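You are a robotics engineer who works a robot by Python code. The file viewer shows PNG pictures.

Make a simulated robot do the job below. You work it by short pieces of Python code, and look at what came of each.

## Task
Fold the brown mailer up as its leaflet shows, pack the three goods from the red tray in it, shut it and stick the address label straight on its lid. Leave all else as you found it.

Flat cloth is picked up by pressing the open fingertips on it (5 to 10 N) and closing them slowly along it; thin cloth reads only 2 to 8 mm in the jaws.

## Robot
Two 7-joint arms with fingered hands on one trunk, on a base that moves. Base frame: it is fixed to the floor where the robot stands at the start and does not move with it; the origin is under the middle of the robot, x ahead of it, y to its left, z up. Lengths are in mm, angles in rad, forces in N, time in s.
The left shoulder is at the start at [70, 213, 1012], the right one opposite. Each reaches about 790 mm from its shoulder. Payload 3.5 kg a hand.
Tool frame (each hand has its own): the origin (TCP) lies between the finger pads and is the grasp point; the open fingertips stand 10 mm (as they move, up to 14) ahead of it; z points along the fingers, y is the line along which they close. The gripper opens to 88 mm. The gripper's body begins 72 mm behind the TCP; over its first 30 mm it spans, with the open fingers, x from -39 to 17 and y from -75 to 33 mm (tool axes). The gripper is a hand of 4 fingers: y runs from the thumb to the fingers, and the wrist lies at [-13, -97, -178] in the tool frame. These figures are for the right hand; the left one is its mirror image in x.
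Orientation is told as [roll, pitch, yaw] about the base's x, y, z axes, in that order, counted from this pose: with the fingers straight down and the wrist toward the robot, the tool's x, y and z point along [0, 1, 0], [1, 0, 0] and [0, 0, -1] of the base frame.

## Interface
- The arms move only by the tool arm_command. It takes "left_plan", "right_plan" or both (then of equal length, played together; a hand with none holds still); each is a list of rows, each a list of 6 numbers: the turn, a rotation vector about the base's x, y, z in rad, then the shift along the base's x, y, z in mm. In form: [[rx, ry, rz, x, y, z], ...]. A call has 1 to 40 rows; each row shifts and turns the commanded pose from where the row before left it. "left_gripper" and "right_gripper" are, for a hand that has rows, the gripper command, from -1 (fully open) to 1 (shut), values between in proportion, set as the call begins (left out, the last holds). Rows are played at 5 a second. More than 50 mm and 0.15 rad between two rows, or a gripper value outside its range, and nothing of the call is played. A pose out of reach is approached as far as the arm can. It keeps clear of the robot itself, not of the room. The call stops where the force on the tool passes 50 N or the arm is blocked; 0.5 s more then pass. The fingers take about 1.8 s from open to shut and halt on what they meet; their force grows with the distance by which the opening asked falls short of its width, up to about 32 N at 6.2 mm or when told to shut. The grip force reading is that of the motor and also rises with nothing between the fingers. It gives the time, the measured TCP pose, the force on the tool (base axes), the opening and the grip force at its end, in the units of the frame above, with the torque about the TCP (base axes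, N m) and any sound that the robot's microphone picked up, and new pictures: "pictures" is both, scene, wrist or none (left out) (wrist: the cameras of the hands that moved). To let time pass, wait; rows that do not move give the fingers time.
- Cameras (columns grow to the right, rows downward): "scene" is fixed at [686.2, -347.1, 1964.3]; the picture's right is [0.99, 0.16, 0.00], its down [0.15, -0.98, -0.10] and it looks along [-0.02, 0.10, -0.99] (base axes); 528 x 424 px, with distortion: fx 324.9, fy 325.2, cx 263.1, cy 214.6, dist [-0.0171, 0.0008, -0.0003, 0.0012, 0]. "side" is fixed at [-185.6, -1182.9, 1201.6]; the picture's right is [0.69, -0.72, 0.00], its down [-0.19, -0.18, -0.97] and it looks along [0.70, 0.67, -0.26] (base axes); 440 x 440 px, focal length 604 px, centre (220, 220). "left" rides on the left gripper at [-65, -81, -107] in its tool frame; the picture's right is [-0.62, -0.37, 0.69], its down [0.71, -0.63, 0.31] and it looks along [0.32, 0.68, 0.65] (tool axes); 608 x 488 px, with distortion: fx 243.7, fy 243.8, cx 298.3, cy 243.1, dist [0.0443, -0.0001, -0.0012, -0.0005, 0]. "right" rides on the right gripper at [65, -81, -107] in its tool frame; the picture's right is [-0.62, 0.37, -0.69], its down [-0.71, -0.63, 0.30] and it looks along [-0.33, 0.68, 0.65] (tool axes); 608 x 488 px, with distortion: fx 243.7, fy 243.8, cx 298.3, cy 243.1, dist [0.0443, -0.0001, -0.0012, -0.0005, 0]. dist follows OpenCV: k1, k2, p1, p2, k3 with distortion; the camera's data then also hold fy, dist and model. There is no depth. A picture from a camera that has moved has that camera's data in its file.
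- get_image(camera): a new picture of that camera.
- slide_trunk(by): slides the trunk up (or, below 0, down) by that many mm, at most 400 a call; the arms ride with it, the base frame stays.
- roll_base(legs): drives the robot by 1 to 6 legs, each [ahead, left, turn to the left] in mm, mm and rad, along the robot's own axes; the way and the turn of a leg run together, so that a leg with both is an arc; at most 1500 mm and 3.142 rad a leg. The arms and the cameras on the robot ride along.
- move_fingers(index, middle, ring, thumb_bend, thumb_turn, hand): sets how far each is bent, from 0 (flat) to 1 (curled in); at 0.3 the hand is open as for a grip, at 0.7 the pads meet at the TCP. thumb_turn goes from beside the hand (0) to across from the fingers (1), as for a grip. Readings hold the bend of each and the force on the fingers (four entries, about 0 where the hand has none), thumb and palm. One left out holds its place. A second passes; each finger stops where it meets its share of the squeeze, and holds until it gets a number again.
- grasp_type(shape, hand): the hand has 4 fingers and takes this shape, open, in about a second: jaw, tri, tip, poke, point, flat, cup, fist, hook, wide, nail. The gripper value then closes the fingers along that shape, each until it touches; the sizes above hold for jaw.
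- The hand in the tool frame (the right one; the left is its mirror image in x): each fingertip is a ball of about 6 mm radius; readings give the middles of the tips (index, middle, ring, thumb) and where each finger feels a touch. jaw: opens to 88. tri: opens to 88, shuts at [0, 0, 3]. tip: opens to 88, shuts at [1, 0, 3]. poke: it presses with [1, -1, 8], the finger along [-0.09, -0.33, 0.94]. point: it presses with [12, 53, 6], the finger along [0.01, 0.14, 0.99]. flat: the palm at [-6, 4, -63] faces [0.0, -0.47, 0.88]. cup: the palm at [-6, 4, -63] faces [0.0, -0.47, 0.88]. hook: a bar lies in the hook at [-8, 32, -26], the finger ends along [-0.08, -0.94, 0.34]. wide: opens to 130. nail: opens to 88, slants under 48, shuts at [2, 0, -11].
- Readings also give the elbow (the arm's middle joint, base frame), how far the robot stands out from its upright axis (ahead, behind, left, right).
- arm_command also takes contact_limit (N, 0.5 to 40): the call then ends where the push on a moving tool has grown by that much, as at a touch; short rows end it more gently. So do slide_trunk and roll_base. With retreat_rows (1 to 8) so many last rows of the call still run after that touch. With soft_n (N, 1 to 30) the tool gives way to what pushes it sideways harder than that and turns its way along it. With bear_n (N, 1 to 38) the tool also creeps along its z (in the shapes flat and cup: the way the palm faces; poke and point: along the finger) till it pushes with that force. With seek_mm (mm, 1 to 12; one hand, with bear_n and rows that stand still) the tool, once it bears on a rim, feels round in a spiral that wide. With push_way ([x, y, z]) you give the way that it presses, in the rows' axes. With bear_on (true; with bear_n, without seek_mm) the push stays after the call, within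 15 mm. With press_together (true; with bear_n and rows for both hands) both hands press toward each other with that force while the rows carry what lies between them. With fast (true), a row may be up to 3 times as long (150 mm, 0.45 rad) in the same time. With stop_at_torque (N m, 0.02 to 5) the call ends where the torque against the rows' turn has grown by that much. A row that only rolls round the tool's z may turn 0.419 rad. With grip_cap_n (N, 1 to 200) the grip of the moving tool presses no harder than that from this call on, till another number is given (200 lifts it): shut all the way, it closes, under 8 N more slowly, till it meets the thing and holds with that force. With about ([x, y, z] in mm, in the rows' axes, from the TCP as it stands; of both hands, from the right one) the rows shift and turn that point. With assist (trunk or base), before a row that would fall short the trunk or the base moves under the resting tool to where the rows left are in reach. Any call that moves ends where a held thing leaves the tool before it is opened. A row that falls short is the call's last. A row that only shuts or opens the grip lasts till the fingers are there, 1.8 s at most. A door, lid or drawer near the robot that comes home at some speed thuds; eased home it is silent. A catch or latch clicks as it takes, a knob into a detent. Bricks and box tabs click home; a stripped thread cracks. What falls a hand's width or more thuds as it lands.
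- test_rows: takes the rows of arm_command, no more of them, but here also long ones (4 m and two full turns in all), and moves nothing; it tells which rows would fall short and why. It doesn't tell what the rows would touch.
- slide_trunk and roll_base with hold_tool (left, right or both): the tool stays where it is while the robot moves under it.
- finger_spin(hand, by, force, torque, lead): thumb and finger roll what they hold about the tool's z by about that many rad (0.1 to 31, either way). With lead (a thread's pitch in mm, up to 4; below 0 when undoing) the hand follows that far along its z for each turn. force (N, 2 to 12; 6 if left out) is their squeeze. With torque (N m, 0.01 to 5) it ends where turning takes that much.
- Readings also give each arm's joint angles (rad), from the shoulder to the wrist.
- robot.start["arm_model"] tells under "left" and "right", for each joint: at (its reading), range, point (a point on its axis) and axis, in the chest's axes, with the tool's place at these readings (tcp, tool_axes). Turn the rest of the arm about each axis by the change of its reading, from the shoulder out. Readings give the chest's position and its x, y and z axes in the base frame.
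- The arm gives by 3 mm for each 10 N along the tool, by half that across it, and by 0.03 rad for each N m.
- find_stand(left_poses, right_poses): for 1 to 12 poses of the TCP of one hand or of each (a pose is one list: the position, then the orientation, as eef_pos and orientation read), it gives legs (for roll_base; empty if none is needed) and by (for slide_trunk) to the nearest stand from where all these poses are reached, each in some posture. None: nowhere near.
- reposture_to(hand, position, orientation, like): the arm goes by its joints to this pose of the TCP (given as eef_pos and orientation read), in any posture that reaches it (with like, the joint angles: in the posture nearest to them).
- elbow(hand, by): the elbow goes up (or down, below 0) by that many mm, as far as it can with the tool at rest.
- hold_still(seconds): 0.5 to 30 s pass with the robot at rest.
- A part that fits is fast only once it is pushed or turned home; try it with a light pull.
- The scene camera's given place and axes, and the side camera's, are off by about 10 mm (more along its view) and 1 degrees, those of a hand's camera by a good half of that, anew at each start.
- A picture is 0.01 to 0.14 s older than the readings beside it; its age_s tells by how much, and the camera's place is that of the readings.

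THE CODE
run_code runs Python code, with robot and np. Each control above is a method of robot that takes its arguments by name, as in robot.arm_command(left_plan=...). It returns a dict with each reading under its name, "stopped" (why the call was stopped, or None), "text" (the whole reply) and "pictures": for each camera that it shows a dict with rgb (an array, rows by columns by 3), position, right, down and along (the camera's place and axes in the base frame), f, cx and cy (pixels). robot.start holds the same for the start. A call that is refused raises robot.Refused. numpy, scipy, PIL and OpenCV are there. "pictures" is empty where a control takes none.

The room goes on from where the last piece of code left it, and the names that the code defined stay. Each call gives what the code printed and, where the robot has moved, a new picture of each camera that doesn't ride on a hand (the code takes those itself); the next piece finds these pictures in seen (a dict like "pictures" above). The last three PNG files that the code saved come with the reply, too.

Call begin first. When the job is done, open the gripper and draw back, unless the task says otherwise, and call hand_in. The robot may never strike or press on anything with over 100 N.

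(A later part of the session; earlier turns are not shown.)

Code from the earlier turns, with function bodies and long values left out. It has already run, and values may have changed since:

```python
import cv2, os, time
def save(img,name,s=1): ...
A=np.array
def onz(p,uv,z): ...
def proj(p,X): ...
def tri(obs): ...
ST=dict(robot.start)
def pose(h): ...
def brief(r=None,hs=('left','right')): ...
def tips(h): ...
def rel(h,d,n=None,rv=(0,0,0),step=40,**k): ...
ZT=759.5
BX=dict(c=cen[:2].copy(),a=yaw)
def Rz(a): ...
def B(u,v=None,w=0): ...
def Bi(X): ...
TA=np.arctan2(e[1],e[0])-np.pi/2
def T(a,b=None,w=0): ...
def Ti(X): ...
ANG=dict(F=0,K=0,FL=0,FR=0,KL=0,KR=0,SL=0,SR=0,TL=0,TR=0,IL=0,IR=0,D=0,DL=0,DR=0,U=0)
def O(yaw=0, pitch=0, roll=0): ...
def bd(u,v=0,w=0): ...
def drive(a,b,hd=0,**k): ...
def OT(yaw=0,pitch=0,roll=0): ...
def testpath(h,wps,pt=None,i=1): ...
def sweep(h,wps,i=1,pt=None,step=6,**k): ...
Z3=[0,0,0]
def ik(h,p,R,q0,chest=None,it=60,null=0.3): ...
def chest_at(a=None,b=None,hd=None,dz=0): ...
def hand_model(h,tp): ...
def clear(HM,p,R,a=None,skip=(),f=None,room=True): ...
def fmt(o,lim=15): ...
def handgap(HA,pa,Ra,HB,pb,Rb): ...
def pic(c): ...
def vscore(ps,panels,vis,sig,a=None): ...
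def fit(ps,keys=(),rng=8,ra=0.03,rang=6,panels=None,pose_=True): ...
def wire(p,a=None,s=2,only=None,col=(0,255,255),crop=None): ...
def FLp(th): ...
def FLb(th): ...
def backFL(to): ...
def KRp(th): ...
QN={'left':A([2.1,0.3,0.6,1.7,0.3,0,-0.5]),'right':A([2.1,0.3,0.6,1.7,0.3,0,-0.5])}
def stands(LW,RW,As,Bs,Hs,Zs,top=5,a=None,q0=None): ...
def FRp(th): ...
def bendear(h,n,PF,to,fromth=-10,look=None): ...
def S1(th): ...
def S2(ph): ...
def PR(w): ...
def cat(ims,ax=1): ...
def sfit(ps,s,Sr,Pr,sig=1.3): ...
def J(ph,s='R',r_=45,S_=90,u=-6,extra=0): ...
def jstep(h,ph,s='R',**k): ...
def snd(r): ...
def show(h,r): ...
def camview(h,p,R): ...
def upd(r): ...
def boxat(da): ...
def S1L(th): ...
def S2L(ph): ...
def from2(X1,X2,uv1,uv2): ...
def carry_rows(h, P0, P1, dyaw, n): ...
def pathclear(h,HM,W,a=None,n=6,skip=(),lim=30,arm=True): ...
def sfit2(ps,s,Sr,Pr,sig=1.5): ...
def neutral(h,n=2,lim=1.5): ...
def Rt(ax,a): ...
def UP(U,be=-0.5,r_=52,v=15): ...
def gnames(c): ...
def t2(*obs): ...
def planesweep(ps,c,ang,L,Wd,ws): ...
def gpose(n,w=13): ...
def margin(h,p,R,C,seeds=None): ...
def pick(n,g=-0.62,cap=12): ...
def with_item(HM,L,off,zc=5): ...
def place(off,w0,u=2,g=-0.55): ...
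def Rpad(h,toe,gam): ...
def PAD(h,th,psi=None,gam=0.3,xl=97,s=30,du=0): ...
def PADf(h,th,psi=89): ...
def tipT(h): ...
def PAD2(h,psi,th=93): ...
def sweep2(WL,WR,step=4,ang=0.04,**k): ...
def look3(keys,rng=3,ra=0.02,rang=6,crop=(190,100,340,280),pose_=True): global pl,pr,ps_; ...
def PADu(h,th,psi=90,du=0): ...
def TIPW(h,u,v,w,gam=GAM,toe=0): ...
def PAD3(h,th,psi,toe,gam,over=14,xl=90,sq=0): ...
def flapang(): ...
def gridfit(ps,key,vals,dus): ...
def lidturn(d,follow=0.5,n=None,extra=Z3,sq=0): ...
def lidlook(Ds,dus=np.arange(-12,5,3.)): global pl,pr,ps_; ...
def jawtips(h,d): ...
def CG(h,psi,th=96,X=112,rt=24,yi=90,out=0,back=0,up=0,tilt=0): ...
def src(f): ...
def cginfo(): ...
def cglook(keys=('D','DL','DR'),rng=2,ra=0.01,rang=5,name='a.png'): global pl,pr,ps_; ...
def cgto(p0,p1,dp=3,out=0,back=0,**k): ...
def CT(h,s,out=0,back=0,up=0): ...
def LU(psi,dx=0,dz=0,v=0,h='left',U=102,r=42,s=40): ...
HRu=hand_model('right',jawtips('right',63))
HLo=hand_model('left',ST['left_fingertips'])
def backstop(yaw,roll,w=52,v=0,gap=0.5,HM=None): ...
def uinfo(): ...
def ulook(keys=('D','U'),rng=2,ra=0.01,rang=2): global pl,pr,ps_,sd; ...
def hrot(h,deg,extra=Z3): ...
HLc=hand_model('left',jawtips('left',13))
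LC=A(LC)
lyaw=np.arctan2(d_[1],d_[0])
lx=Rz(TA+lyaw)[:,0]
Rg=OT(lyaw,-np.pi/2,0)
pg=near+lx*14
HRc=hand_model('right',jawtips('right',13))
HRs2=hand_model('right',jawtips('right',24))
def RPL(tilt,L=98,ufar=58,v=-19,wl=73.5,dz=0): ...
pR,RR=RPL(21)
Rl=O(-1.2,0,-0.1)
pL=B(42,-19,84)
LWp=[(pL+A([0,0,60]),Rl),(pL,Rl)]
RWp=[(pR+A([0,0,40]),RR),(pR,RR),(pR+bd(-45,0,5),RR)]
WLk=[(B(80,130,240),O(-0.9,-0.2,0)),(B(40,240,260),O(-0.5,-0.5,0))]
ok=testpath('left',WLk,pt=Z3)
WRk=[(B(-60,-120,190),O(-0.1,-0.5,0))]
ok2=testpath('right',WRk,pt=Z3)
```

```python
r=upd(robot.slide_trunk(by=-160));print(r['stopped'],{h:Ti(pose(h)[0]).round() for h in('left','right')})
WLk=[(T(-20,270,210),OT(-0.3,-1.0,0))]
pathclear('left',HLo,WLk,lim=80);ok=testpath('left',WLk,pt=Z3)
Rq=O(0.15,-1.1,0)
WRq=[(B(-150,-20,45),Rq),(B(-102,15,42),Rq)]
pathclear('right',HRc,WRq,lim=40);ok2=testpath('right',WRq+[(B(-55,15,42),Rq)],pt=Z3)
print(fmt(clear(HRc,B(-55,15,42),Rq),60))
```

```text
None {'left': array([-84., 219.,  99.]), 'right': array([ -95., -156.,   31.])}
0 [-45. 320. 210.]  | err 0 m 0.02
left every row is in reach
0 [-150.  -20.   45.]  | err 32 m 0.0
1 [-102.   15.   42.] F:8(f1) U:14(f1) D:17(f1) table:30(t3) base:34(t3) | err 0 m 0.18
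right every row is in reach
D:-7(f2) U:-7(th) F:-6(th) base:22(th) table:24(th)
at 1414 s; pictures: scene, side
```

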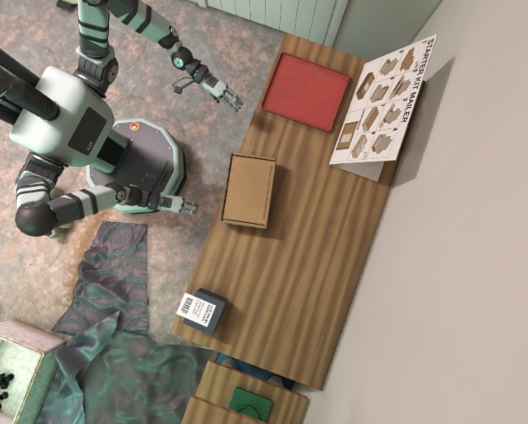

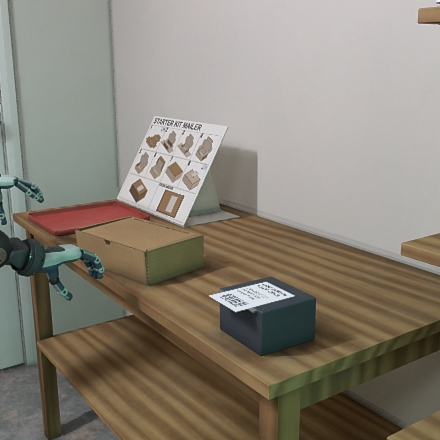

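```python
r=sweep('left',WLk,pt=Z3,step=25)
r=sweep('right',WRq,pt=Z3,step=12,right_gripper=0.9,contact_limit=3);brief(r)
if not r['stopped']:
    r=rel('right',bd(44,0,0),n=14,contact_limit=6);brief(r,['right']);print(Bi(tips('right')).round(1).tolist())
    r=rel('right',bd(-35,0,0),n=4)
ps_=pic('scene');sd=pic('side');pr=pic('right');pl=pic('left')
c=B(32,0);BX['c']=c[:2];ANG['U']=87
fit([ps_,sd,pr,pl],[],rng=8,ra=0.08);fit([ps_,sd,pr,pl],['D'],rng=2,ra=0.02,rang=1)
save(cat([wire(pl,s=1.3),wire(pr,s=1.3)]),'a.png');save(cat([wire(ps_,s=4,crop=(190,100,340,280)),wire(sd,s=5,crop=(60,150,240,300))]),'c.png')
```

```text
left pos [572.7, 156.5, 968.9] ori [-0.005, -0.997, -0.501] F [-0.1, 0.1, 0.3] w 87.2 gf 0.0 ff [0.0, 0.0, 0.0, 0.1, 0.0, 0.0]
right pos [516.6, -146.9, 801.1] ori [0.014, -1.099, 0.137] F [0.5, 0.3, -0.1] w 3.5 gf 0.1 ff [0.0, 0.0, 0.0, 0.0, 0.0, 0.0]
right pos [560.3, -146.2, 800.5] ori [0.014, -1.099, 0.137] F [-0.4, 0.0, 0.4] w 3.9 gf 0.2 ff [0.1, 0.7, 0.0, 0.0, 0.1, 0.0]
[[-51.7, 22.1, 46.1], [-50.4, 8.3, 47.1], [-50.2, -6.2, 47.8], [-58.8, 15.7, 31.5]]
shift [ 3.88  -0.3   -0.025] pose [123.273 -27.995   0.175] {} score 177.6
shift [ 0.17   0.04  -0.001] pose [123.434 -27.926   0.173] {'D': 93.3} score 180.1
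at 1428 s; pictures: scene, side, a.png, c.png
```

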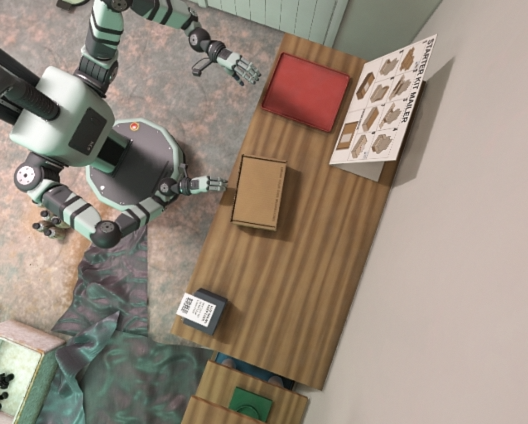

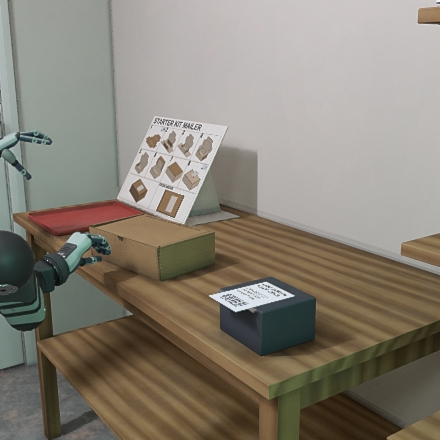

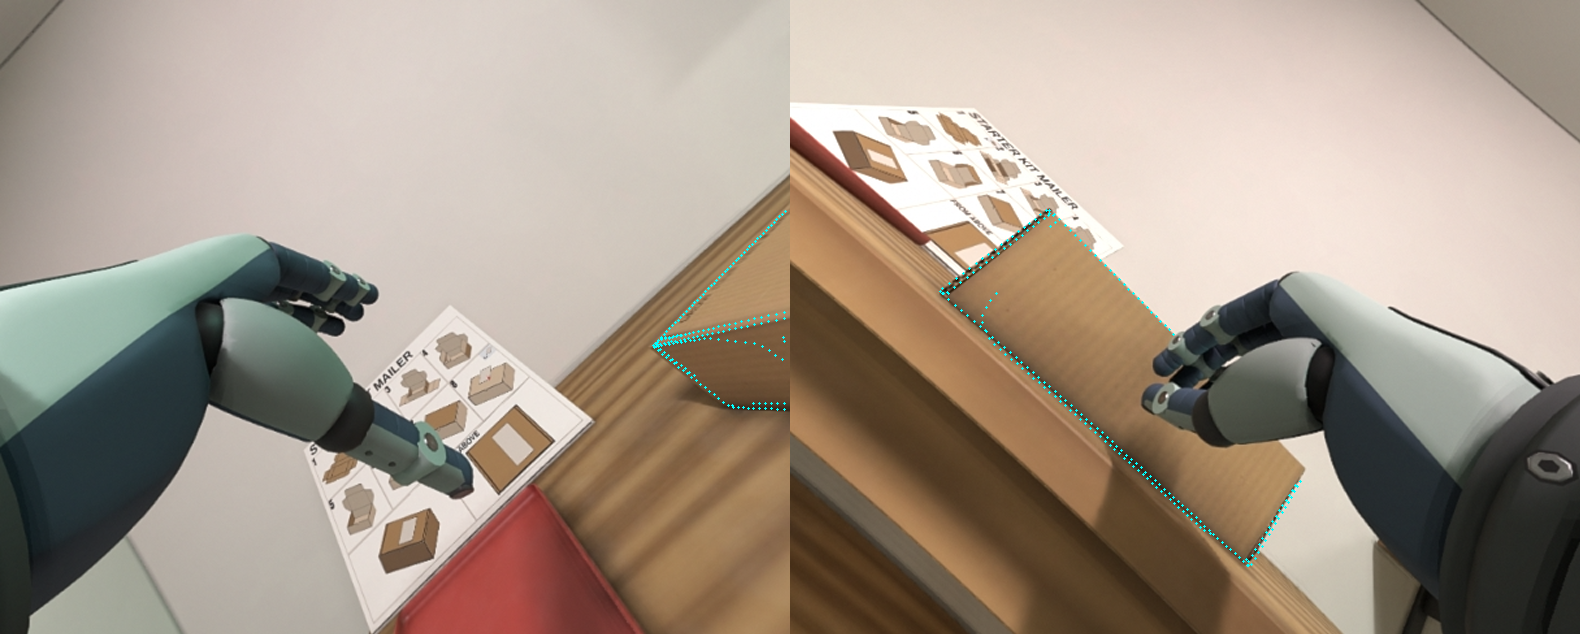

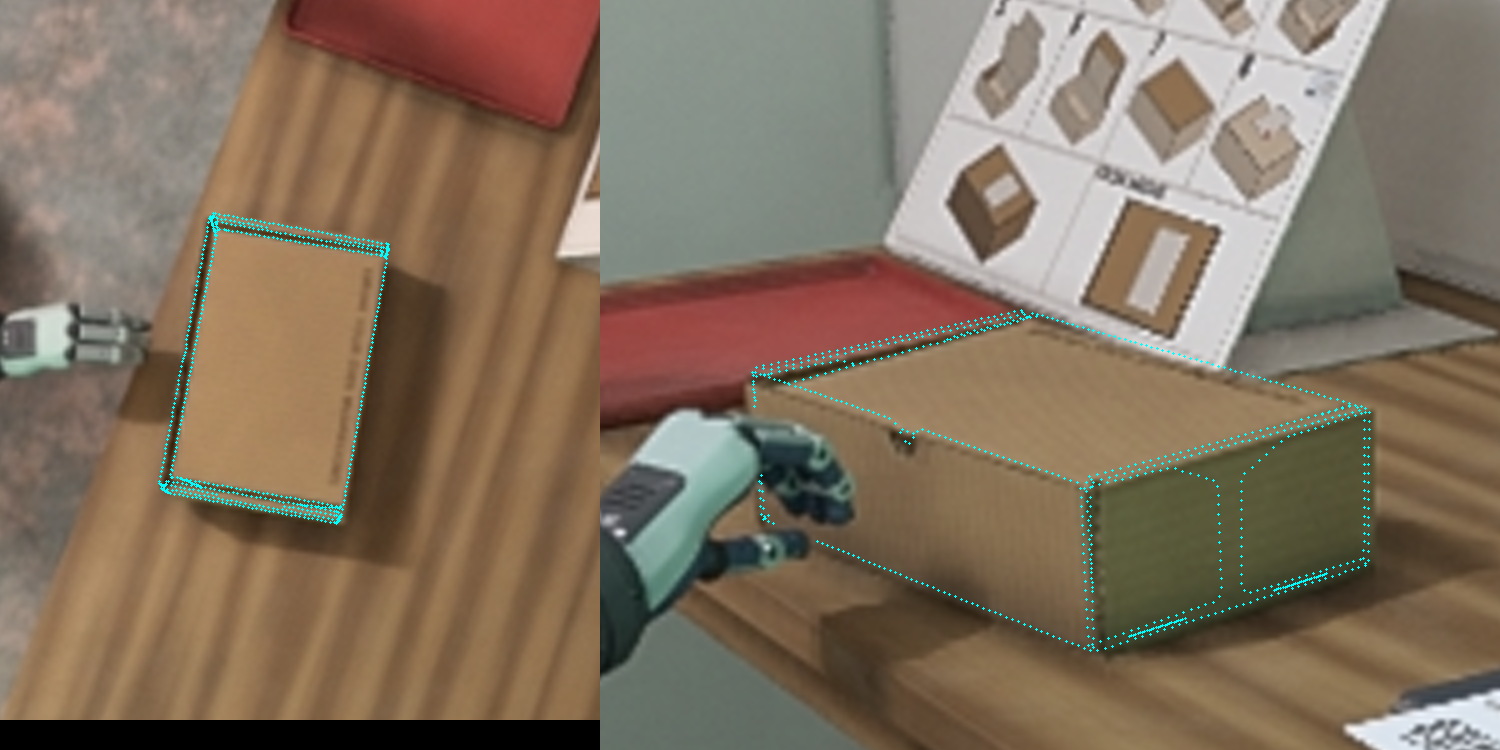

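```python
ANG['D']=92.2
WRk=[(T(-90,-90,70),OT(0.2,-1.2,0)),(T(-110,-260,85),OT(0.25,-np.pi/2,0))]
pathclear('right',HRc,WRk,lim=60);ok=testpath('right',WRk,pt=Z3)
if ok:
    r=sweep('right',WRk,pt=Z3,step=25,right_gripper=0.3);brief(r,['right']);print(ST['right_joint angles'],ST['right_elbow'] if 'right_elbow' in ST else '')
C=chest_at(-560,-30,-0.45,0)
for p_ in(pg-lx*70,pg,pg+A([0,0,50])-lx*80):
    q,e,m,_=ik('right',p_,Rg,ST['right_joint angles'],C);print(q.round(2),round(e),round(m,2))
```

```text
0 [-221.  -24.   70.] table:37(t3) F:50(f1) U:58(t1) D:58(f1) | err 0 m 0.08
1 [-270. -188.   85.]  | err 0 m 0.16
right every row is in reach
right pos [376.2, -343.8, 844.2] ori [-1.463, -1.569, 1.512] F [-0.4, -0.2, 0.4] w 29.3 gf 0.1 ff [0.0, 0.0, 0.0, 0.0, 0.0, 0.1]
[0.897, 1.011, 1.482, 2.047, -1.3, 0.0, -2.367] [-2.9, -507.6, 803.2]
[ 0.96  0.75  1.69  1.4  -1.05 -0.12 -1.95] 0 0.42
[ 1.05  0.48  1.66  0.96 -1.03 -0.18 -1.78] 0 0.44
[ 1.09  0.85  1.61  1.56 -1.02 -0.   -1.96] 0 0.45
at 1431 s; pictures: scene, side
```

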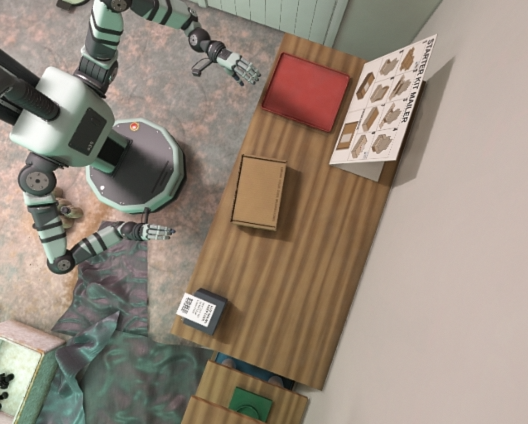

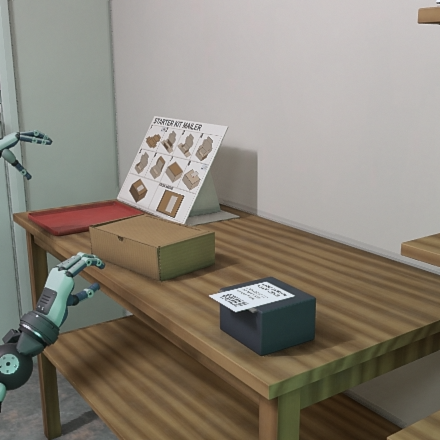

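```python
r=drive(-560,-30,-0.45)
print({h:Ti(pose(h)[0]).round() for h in('left','right')})
HRg=hand_model('right',ST['right_fingertips'])
W=[(pg-lx*75+A([0,0,45.]),OT(lyaw,-1.25,0))]
pathclear('right',HRg,W,lim=60);ok=testpath('right',W+[(pg-lx*50,Rg),(pg,Rg)],pt=Z3)
if ok:
    r=sweep('right',W,pt=Z3,step=20);brief(r,['right'])
pr=pic('right');ps_=pic('scene');sd=pic('side')
def lab_overlay(p,Cn,s=2):
    im=cv2.resize(np.ascontiguousarray(p['rgb']),None,fx=s,fy=s,interpolation=cv2.INTER_CUBIC)
    for i in range(4):
        for t in np.linspace(0,1,14):
            q=(proj(p,Cn[i]*(1-t)+Cn[(i+1)%4]*t)+0.5)*s-0.5
            if np.abs(q).max()<5000: cv2.circle(im,(int(round(q[0])),int(round(q[1]))),1,(255,0,255),-1)
    return im
save(lab_overlay(pr,LC,2),'a.png')
```

```text
robot (array([-562.1,  -37.6]), np.float64(-0.447)) None
{'left': array([103.,  41., 210.]), 'right': array([-164., -425.,   83.])}
0 [-253. -411.  118.] block:53(t3) | err 0 m 0.29
right every row is in reach
right pos [388.9, -568.4, 877.8] ori [0.0, -1.254, -0.246] F [-0.3, -0.7, 0.8] w 29.3 gf 0.1 ff [0.1, 0.0, 0.0, 0.0, 0.0, 0.1]
at 1434 s; pictures: scene, side, a.png
```

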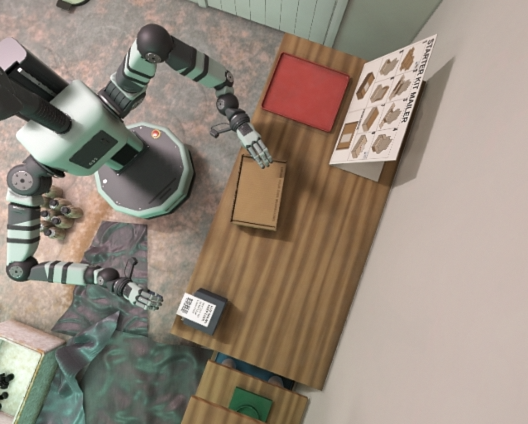

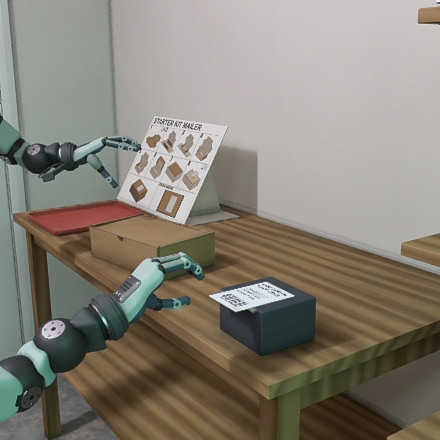

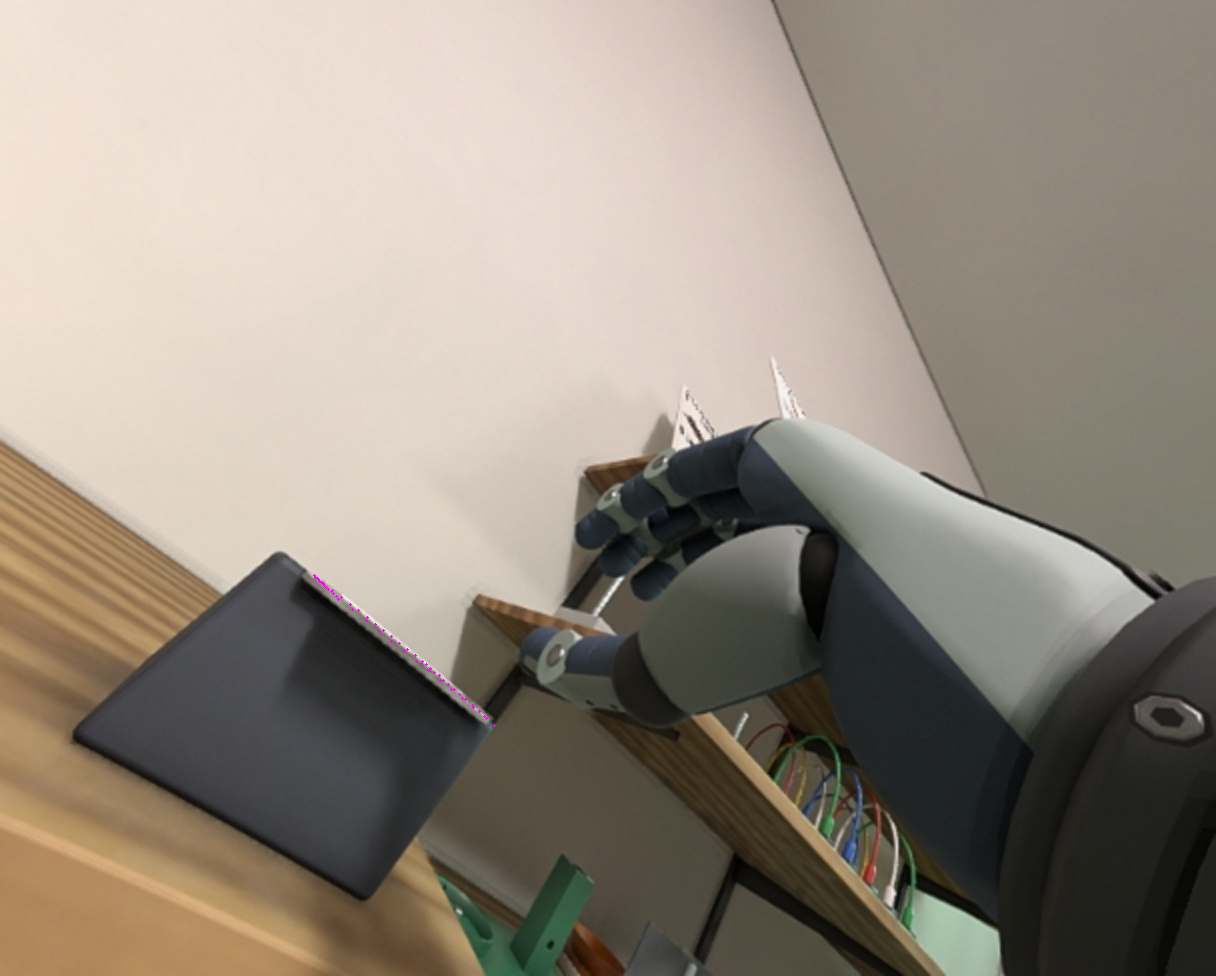

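```python
prA=pr
r=sweep('right',[(pg-lx*10+A([0,0,125.]),OT(lyaw,-1.0,0))],pt=Z3,step=20);prB=pic('right')
r=sweep('right',[(pg-lx*70+A([0,0,50.]),OT(lyaw,-1.3,0)),(pg-lx*45,Rg)],pt=Z3,step=20);prC=pic('right');brief(r,['right'])
save(lab_overlay(prB,LC,2.4),'a.png');save(lab_overlay(prC,LC,2.4),'b.png');save(cv2.resize(prA['rgb'][260:380,125:265],None,fx=7,fy=7,interpolation=cv2.INTER_CUBIC),'c.png')
```

```text
right pos [417.6, -571.6, 830.8] ori [-2.311, -1.565, 2.065] F [-0.4, 0.3, 0.2] w 29.3 gf 0.0 ff [0.0, 0.0, 0.0, 0.1, 0.1, 0.0]
at 1439 s; pictures: scene, side, a.png, b.png, c.png
```

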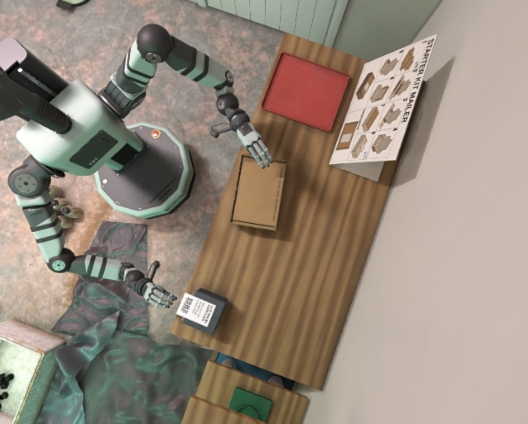

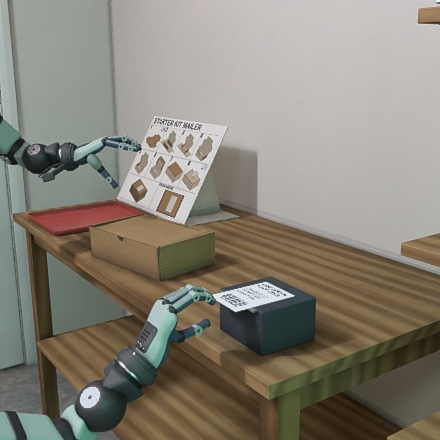

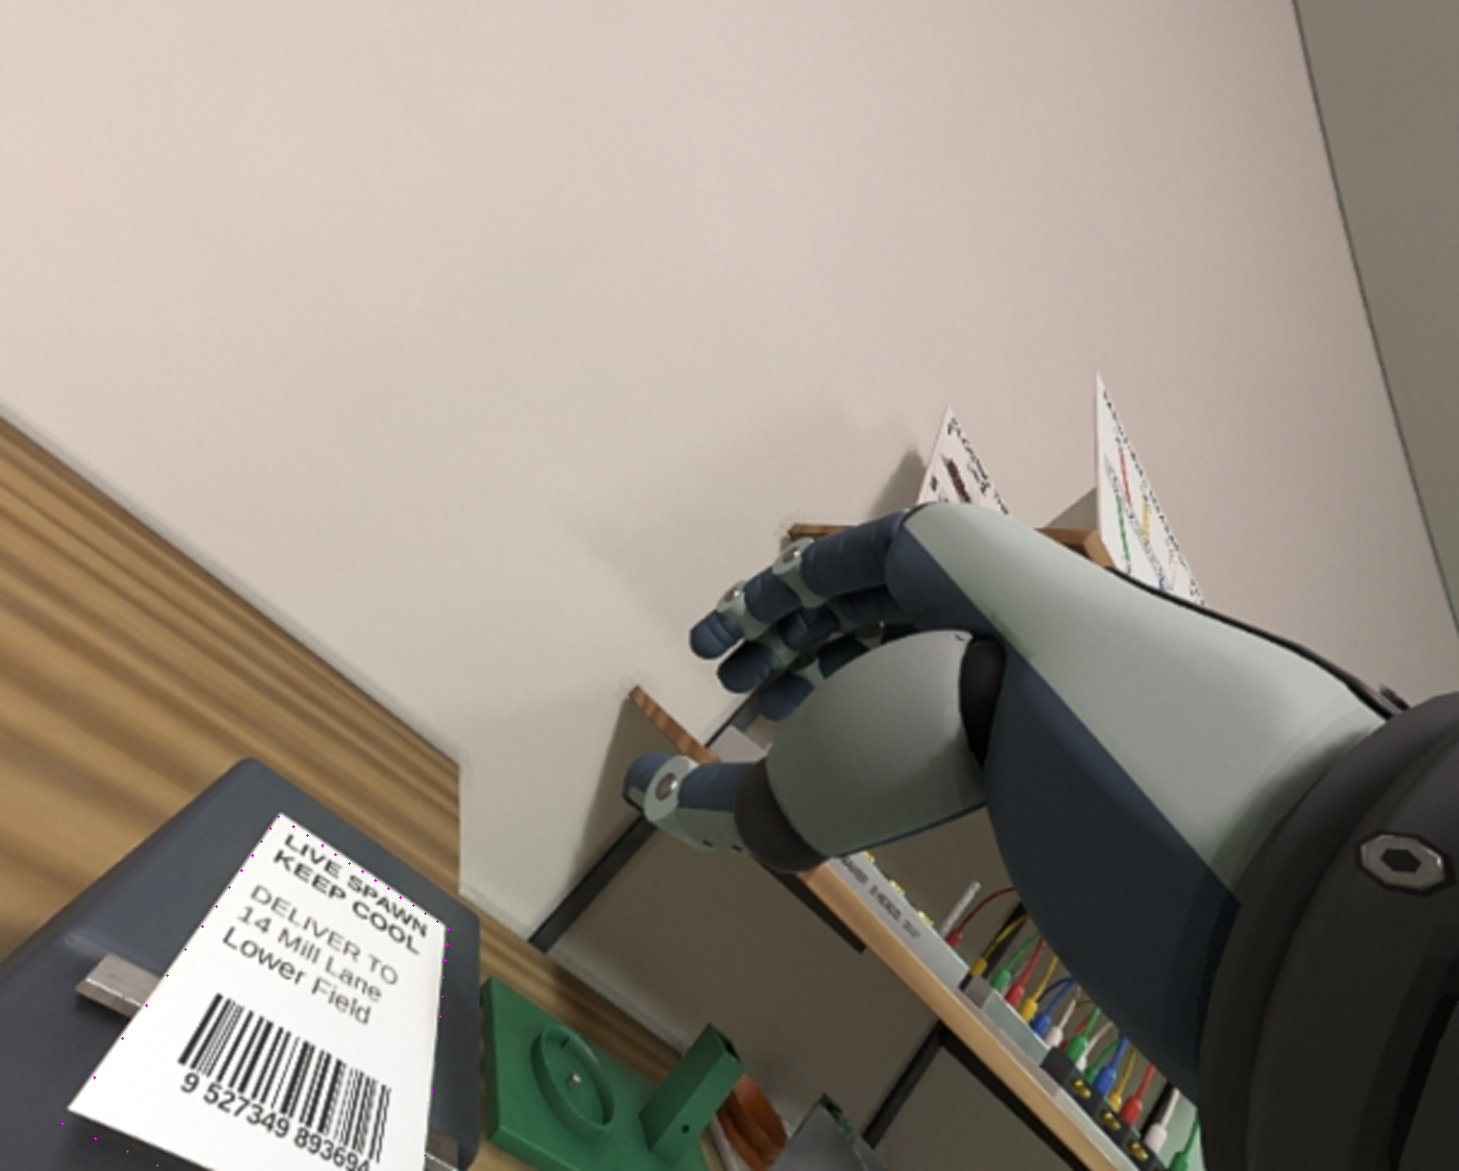

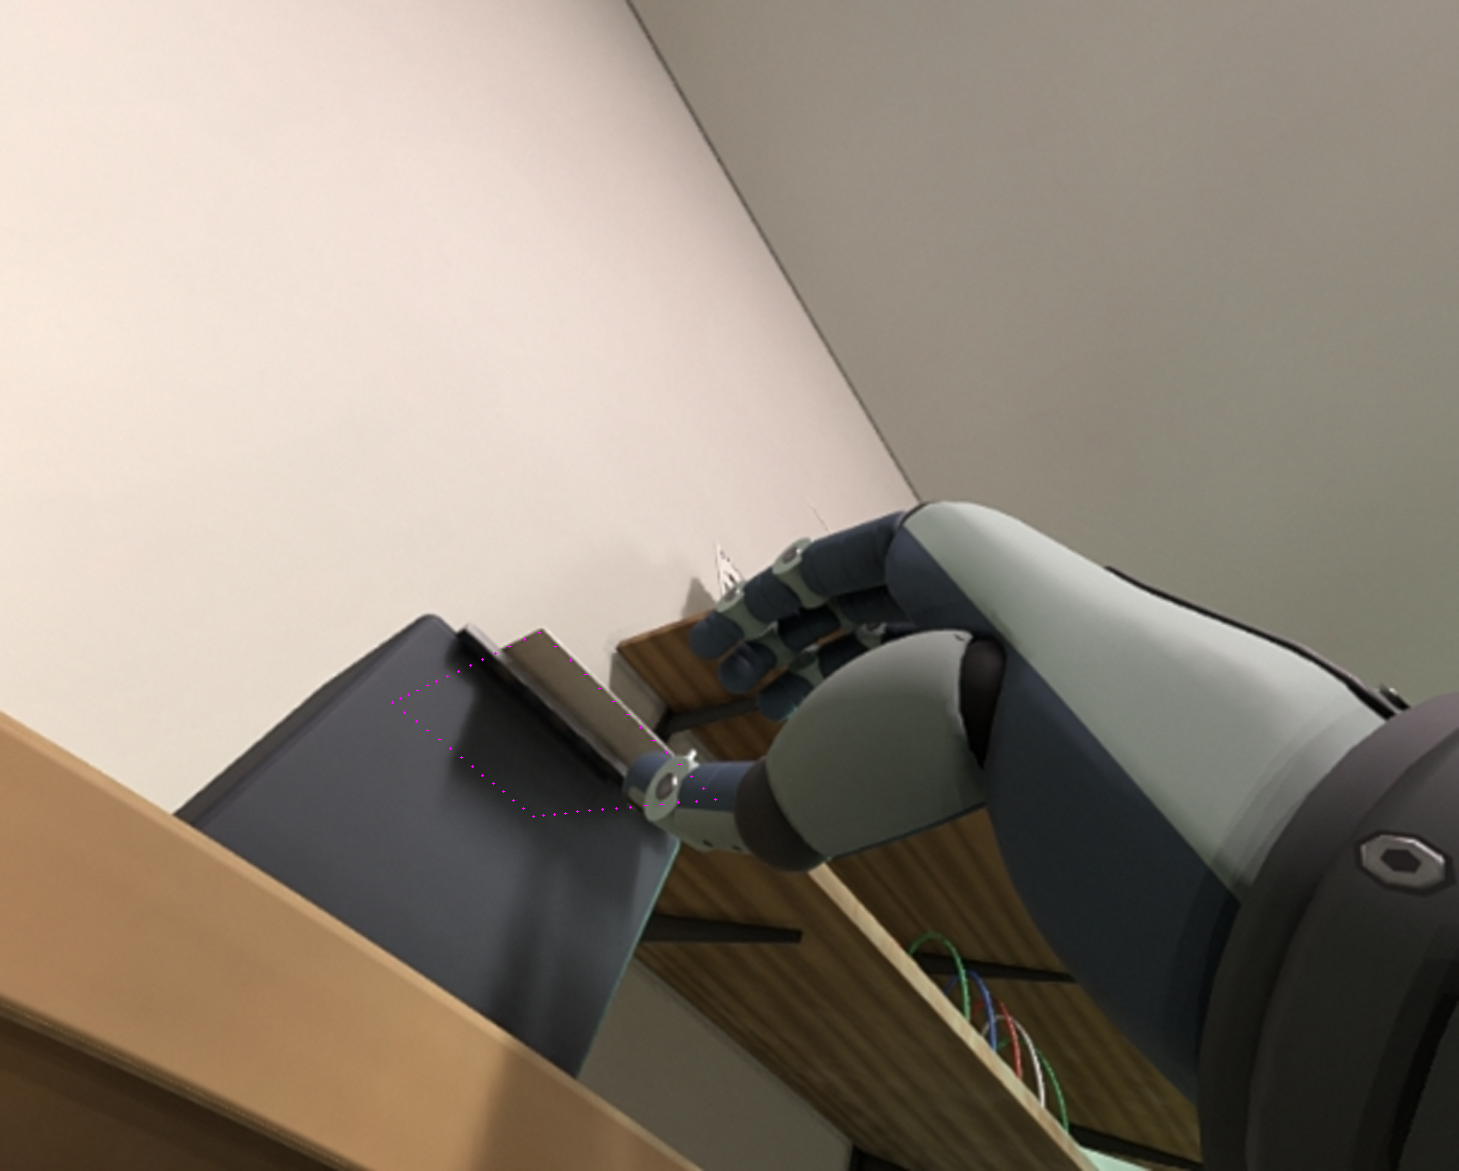

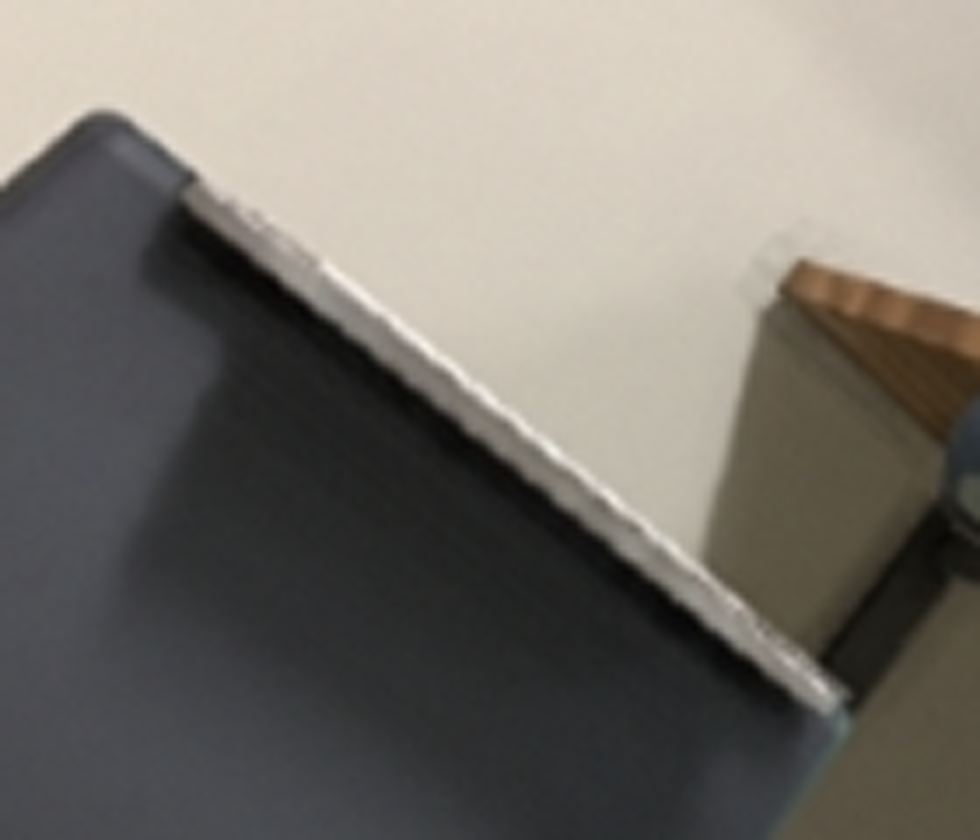

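```python
q=lambda x,y:((x+0.5)/2.4-0.5,(y+0.5)/2.4-0.5)
for n,o in (('near-left',[(prB,q(68,1107)),(prC,q(542,629))]),('bar',[(prB,q(77,987)),(prC,q(470,625))]),('edge-bar',[(prB,q(137,1008)),(prC,q(503,648))])):
    X,e=tri(o);print(n,Ti(X).round(1),e)
for n,uv in(('near-left',(68,1107)),('far-left',(280,815)),('far-right',(445,927)),('right edge',(422,1165)),('near edge',(205,1169))):
    print(n,Ti(onz(prB,q(*uv),ZT+74.5)).round(1))
print(Ti(pg).round(1),Ti(pose('right')[0]).round(1),Ti(tips('right')).round(1).tolist())
```

```text
near-left [   9.6 -439.9   74.9] [array([1.3, 1. ]), array([-0.8, -0.6])]
bar [  32.8 -429.    73.2] [array([1.3, 0.8]), array([-0.8, -0.7])]
edge-bar [  31.9 -440.4   74.7] [array([1.3, 1. ]), array([-0.9, -0.7])]
near-left [  10.2 -439.3   74.5]
far-left [ 124.1 -444.2   74.5]
far-right [ 121.5 -520.3   74.5]
right edge [  27.4 -516.2   74.5]
near edge [   8.7 -465.7   74.5]
[  20.5 -478.9   73.5] [ -25.1 -475.9   71.3] [[-21.9, -470.6, 92.5], [-21.9, -485.2, 92.4], [-27.0, -498.3, 92.6], [-21.9, -475.7, 49.6]]
at 1439 s; pictures: none, as the robot has not moved
```

```python
lyaw=-0.039;lx=Rz(TA+lyaw)[:,0];ly=Rz(TA+lyaw)[:,1]
near=T(8.5,-477.8,74.4)
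LC=A([near+ly*38.1,near+ly*38.1+lx*114.3,near-ly*38.1+lx*114.3,near-ly*38.1])
Rg=OT(lyaw,-np.pi/2,0);pg=near+lx*8+ly*2+A([0,0,0.4])
r=sweep('right',[(pg-lx*25,Rg)],pt=Z3,step=6,right_gripper=0.55,contact_limit=2)
r=sweep('right',[(pg,Rg)],pt=Z3,step=3,contact_limit=2)
print(Ti(pg).round(1),Ti(pose('right')[0]).round(1),Ti(tips('right')).round(1).tolist(),ST['right_finger forces'])
pr=pic('right');sd=pic('side')
save(cat([lab_overlay(pr,LC,3)[560:1160,500:1250],lab_overlay(sd,LC,6)[1560:2160,1050:1850]]),'a.png')
```

```text
[  16.6 -476.1   74.8] [  18.3 -476.5   76.5] [[21.5, -472.0, 92.5], [20.7, -485.4, 92.6], [17.3, -499.9, 91.9], [21.1, -477.1, 59.9]] [0.0, 0.0, 0.0, 0.1, 0.1, 0.0]
at 1442 s; pictures: scene, side, a.png
```

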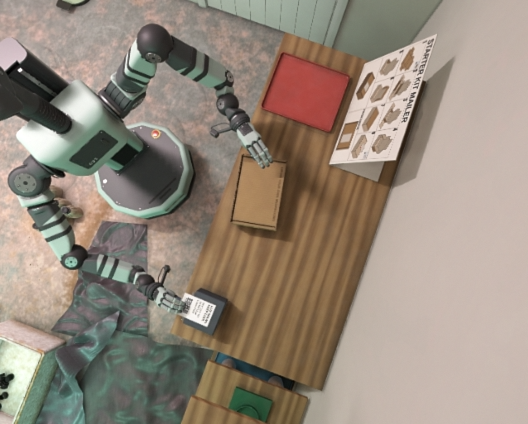

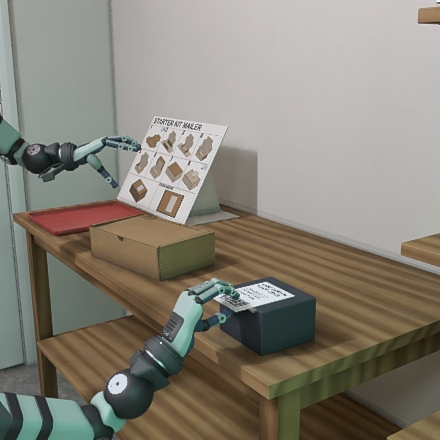

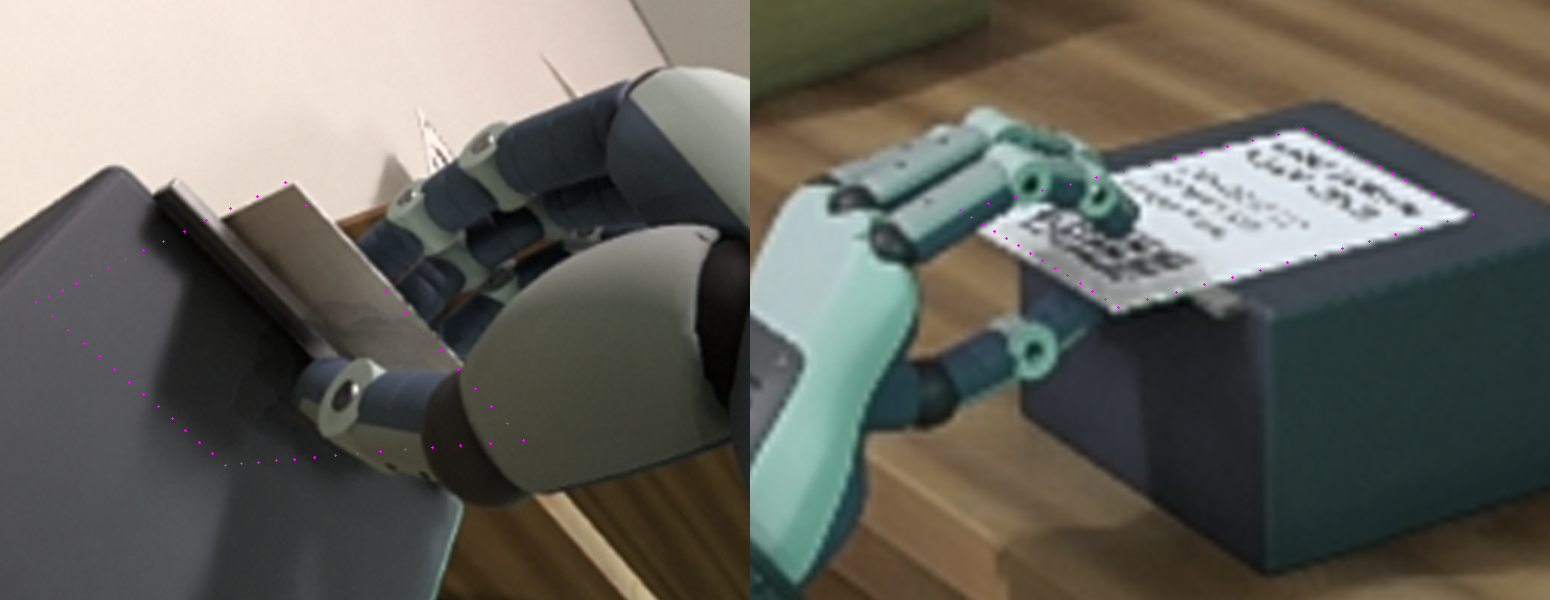

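```python
r=rel('right',-lx*0.7+A([0,0,-1.5]),n=2)
print(Ti(pose('right')[0]).round(1))
r=upd(robot.arm_command(right_plan=[[0]*6]*4,right_gripper=0.88,grip_cap_n=12));print(Ti(tips('right')).round(1).tolist(),ST['right_finger forces'],ST['right_gripper_width'])
r=upd(robot.arm_command(right_plan=[[0]*6]*6,right_gripper=1,grip_cap_n=12));brief(r,['right']);print(Ti(tips('right')).round(1).tolist(),ST['right_fingertips'])
pr=pic('right');sd=pic('side')
save(cat([lab_overlay(pr,LC,3)[560:1160,500:1250],lab_overlay(sd,LC,6)[1560:2160,1050:1850]]),'a.png')
```

```text
[  19.3 -476.7   74.2]
[[23.9, -472.1, 84.1], [22.7, -485.5, 82.8], [18.2, -500.2, 82.2], [20.9, -476.8, 65.3]] [0.1, 0.1, 0.1, 0.0, 0.0, 0.1] 4.8
right pos [460.3, -581.0, 835.3] ori [-2.025, -1.563, 1.778] F [0.7, 0.9, 2.0] w 0.1 gf 11.9 ff [7.0, 4.4, 2.2, 0.0, 10.6, 0.1]
[[22.2, -473.5, 79.9], [20.9, -485.4, 79.6], [19.3, -499.1, 80.2], [20.3, -476.0, 72.1]] [[3.1, 4.1, 3.5], [-8.8, 3.7, 2.7], [-22.6, 4.2, 1.7], [0.6, -3.7, 1.6]]
at 1446 s; pictures: scene, side, a.png
```

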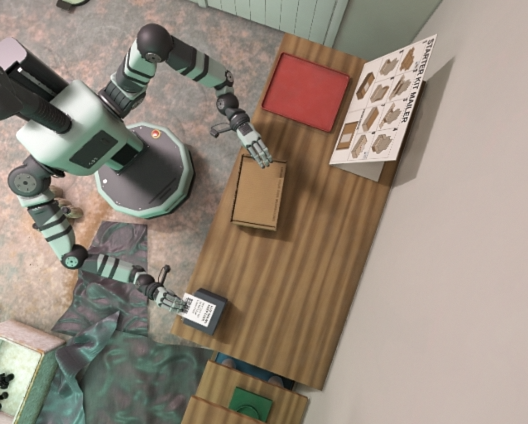

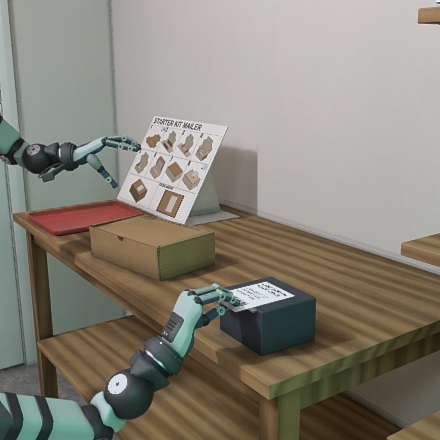

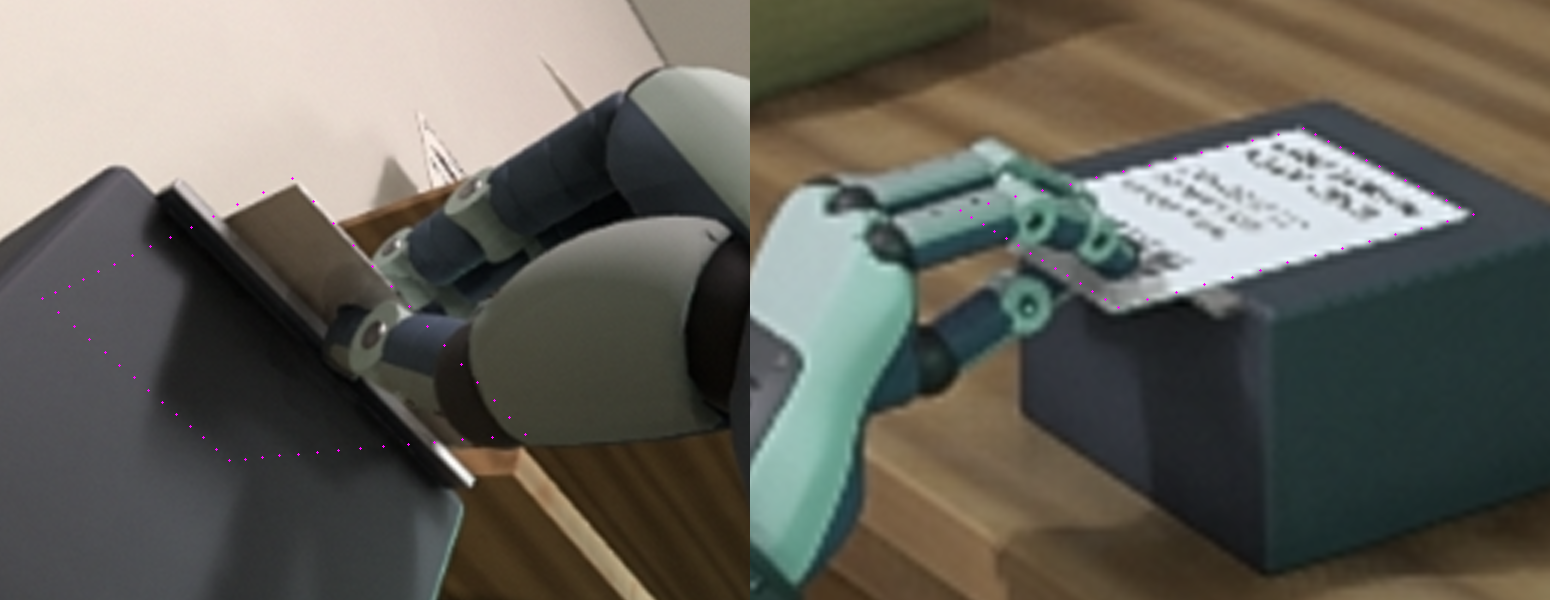

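```python
r=upd(robot.arm_command(right_plan=[[0]*6]*4,right_gripper=0.55));print(ST['right_finger forces'])
r=rel('right',-lx*28,n=5)
r=upd(robot.grasp_type(shape='tri',hand='right'));print(ST['right_fingertips'])
r=upd(robot.arm_command(right_plan=[[0]*6]*8,right_gripper=1,grip_cap_n=12));print('shut',ST['right_fingertips'],ST['right_finger forces'])
r=upd(robot.arm_command(right_plan=[[0]*6]*4,right_gripper=0.6));print(ST['right_fingertips'])
pr=pic('right');sd=pic('side')
save(cat([lab_overlay(pr,LC,3)[560:1160,500:1250],lab_overlay(sd,LC,6)[1560:2160,1050:1850]]),'a.png')
```

```text
[0.1, 0.0, 0.1, 0.1, 0.1, 0.0]
[[7.3, 48.9, 2.7], [-6.8, 49.1, 3.7], [-21.2, -5.8, -43.6], [0.4, -48.9, 3.0]]
shut [[6.0, 0.7, 3.2], [-9.0, 0.3, 2.4], [-20.9, -5.0, -54.1], [0.3, -2.9, 0.9]] [0.0, 0.1, 0.0, 0.0, 0.0, 0.1]
[[6.3, 15.2, 3.7], [-6.9, 15.2, 3.1], [-21.3, -5.9, -47.1], [0.1, -15.2, 2.0]]
at 1457 s; pictures: scene, side, a.png
```

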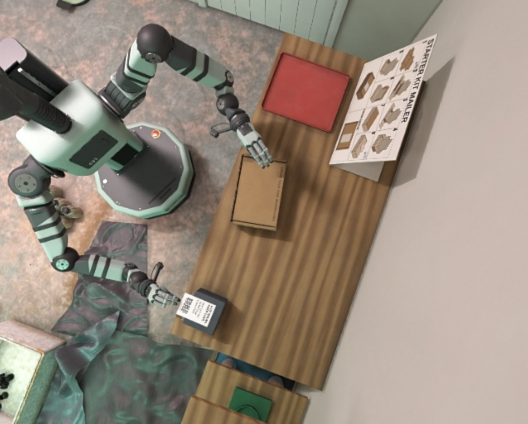

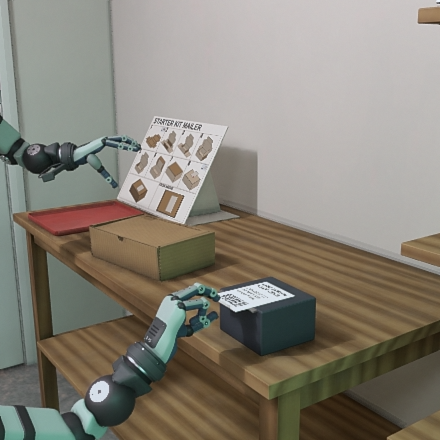

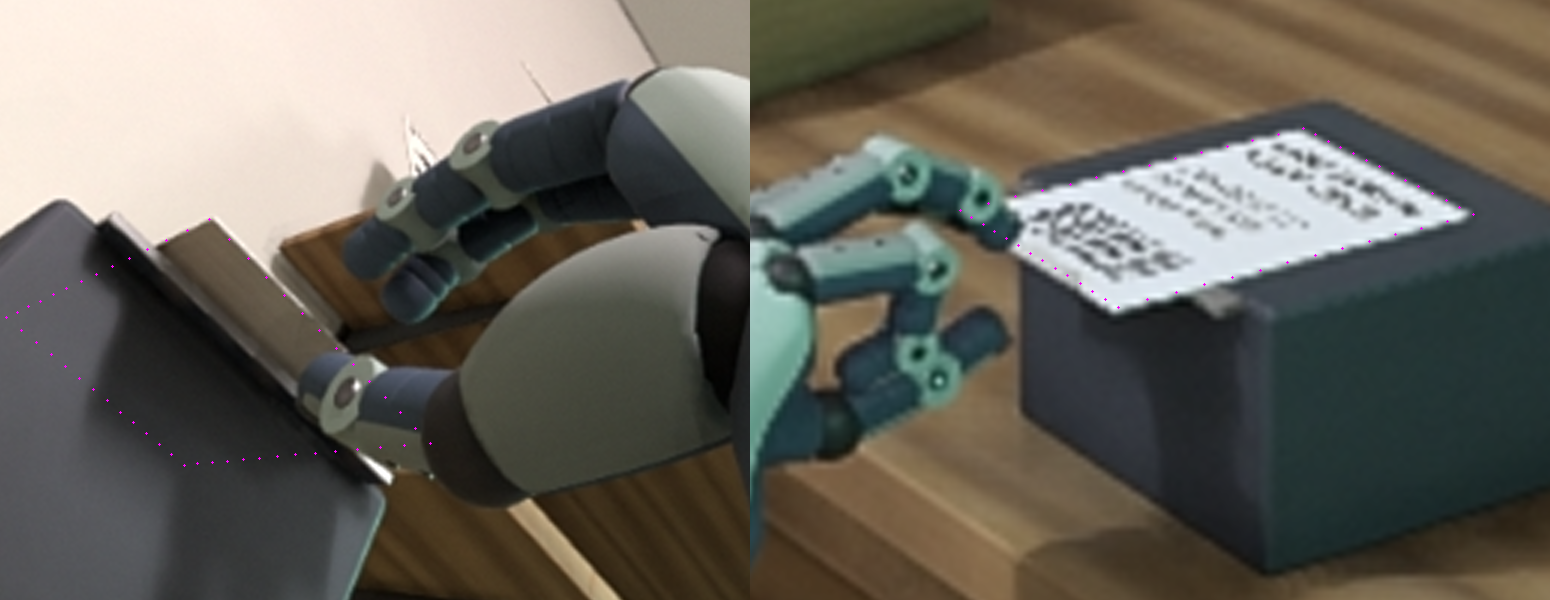

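```python
pg2=pg+lx*1.0+A([0,0,0.3])
r=sweep('right',[(pg2,Rg)],pt=Z3,step=3,contact_limit=2);print(Ti(pg2).round(1),Ti(pose('right')[0]).round(1))
e=pg2-pose('right')[0]
if np.abs(e).max()>1.2: r=rel('right',e*0.7,n=2);print(Ti(pose('right')[0]).round(1))
r=upd(robot.arm_command(right_plan=[[0]*6]*4,right_gripper=0.88,grip_cap_n=12))
r=upd(robot.arm_command(right_plan=[[0]*6]*6,right_gripper=1,grip_cap_n=12));brief(r,['right']);print(Ti(tips('right')).round(1).tolist(),ST['right_fingertips'])
pr=pic('right');sd=pic('side')
save(cat([lab_overlay(pr,LC,3)[560:1160,500:1250],lab_overlay(sd,LC,6)[1560:2160,1050:1850]]),'a.png')
```

```text
[  17.6 -476.2   75.1] [  16.8 -475.5   74.3]
right pos [458.7, -580.6, 836.5] ori [-2.199, -1.566, 1.952] F [1.8, -0.2, 2.4] w 0.0 gf 12.0 ff [6.7, 5.1, 0.1, 0.1, 9.6, 0.1]
[[20.9, -469.7, 80.9], [19.2, -483.5, 80.8], [-35.6, -495.0, 71.1], [18.9, -476.3, 73.5]] [[6.9, 3.9, 3.6], [-7.0, 3.8, 2.5], [-20.8, -5.8, -51.7], [0.2, -3.5, 1.9]]
at 1462 s; pictures: scene, side, a.png
```

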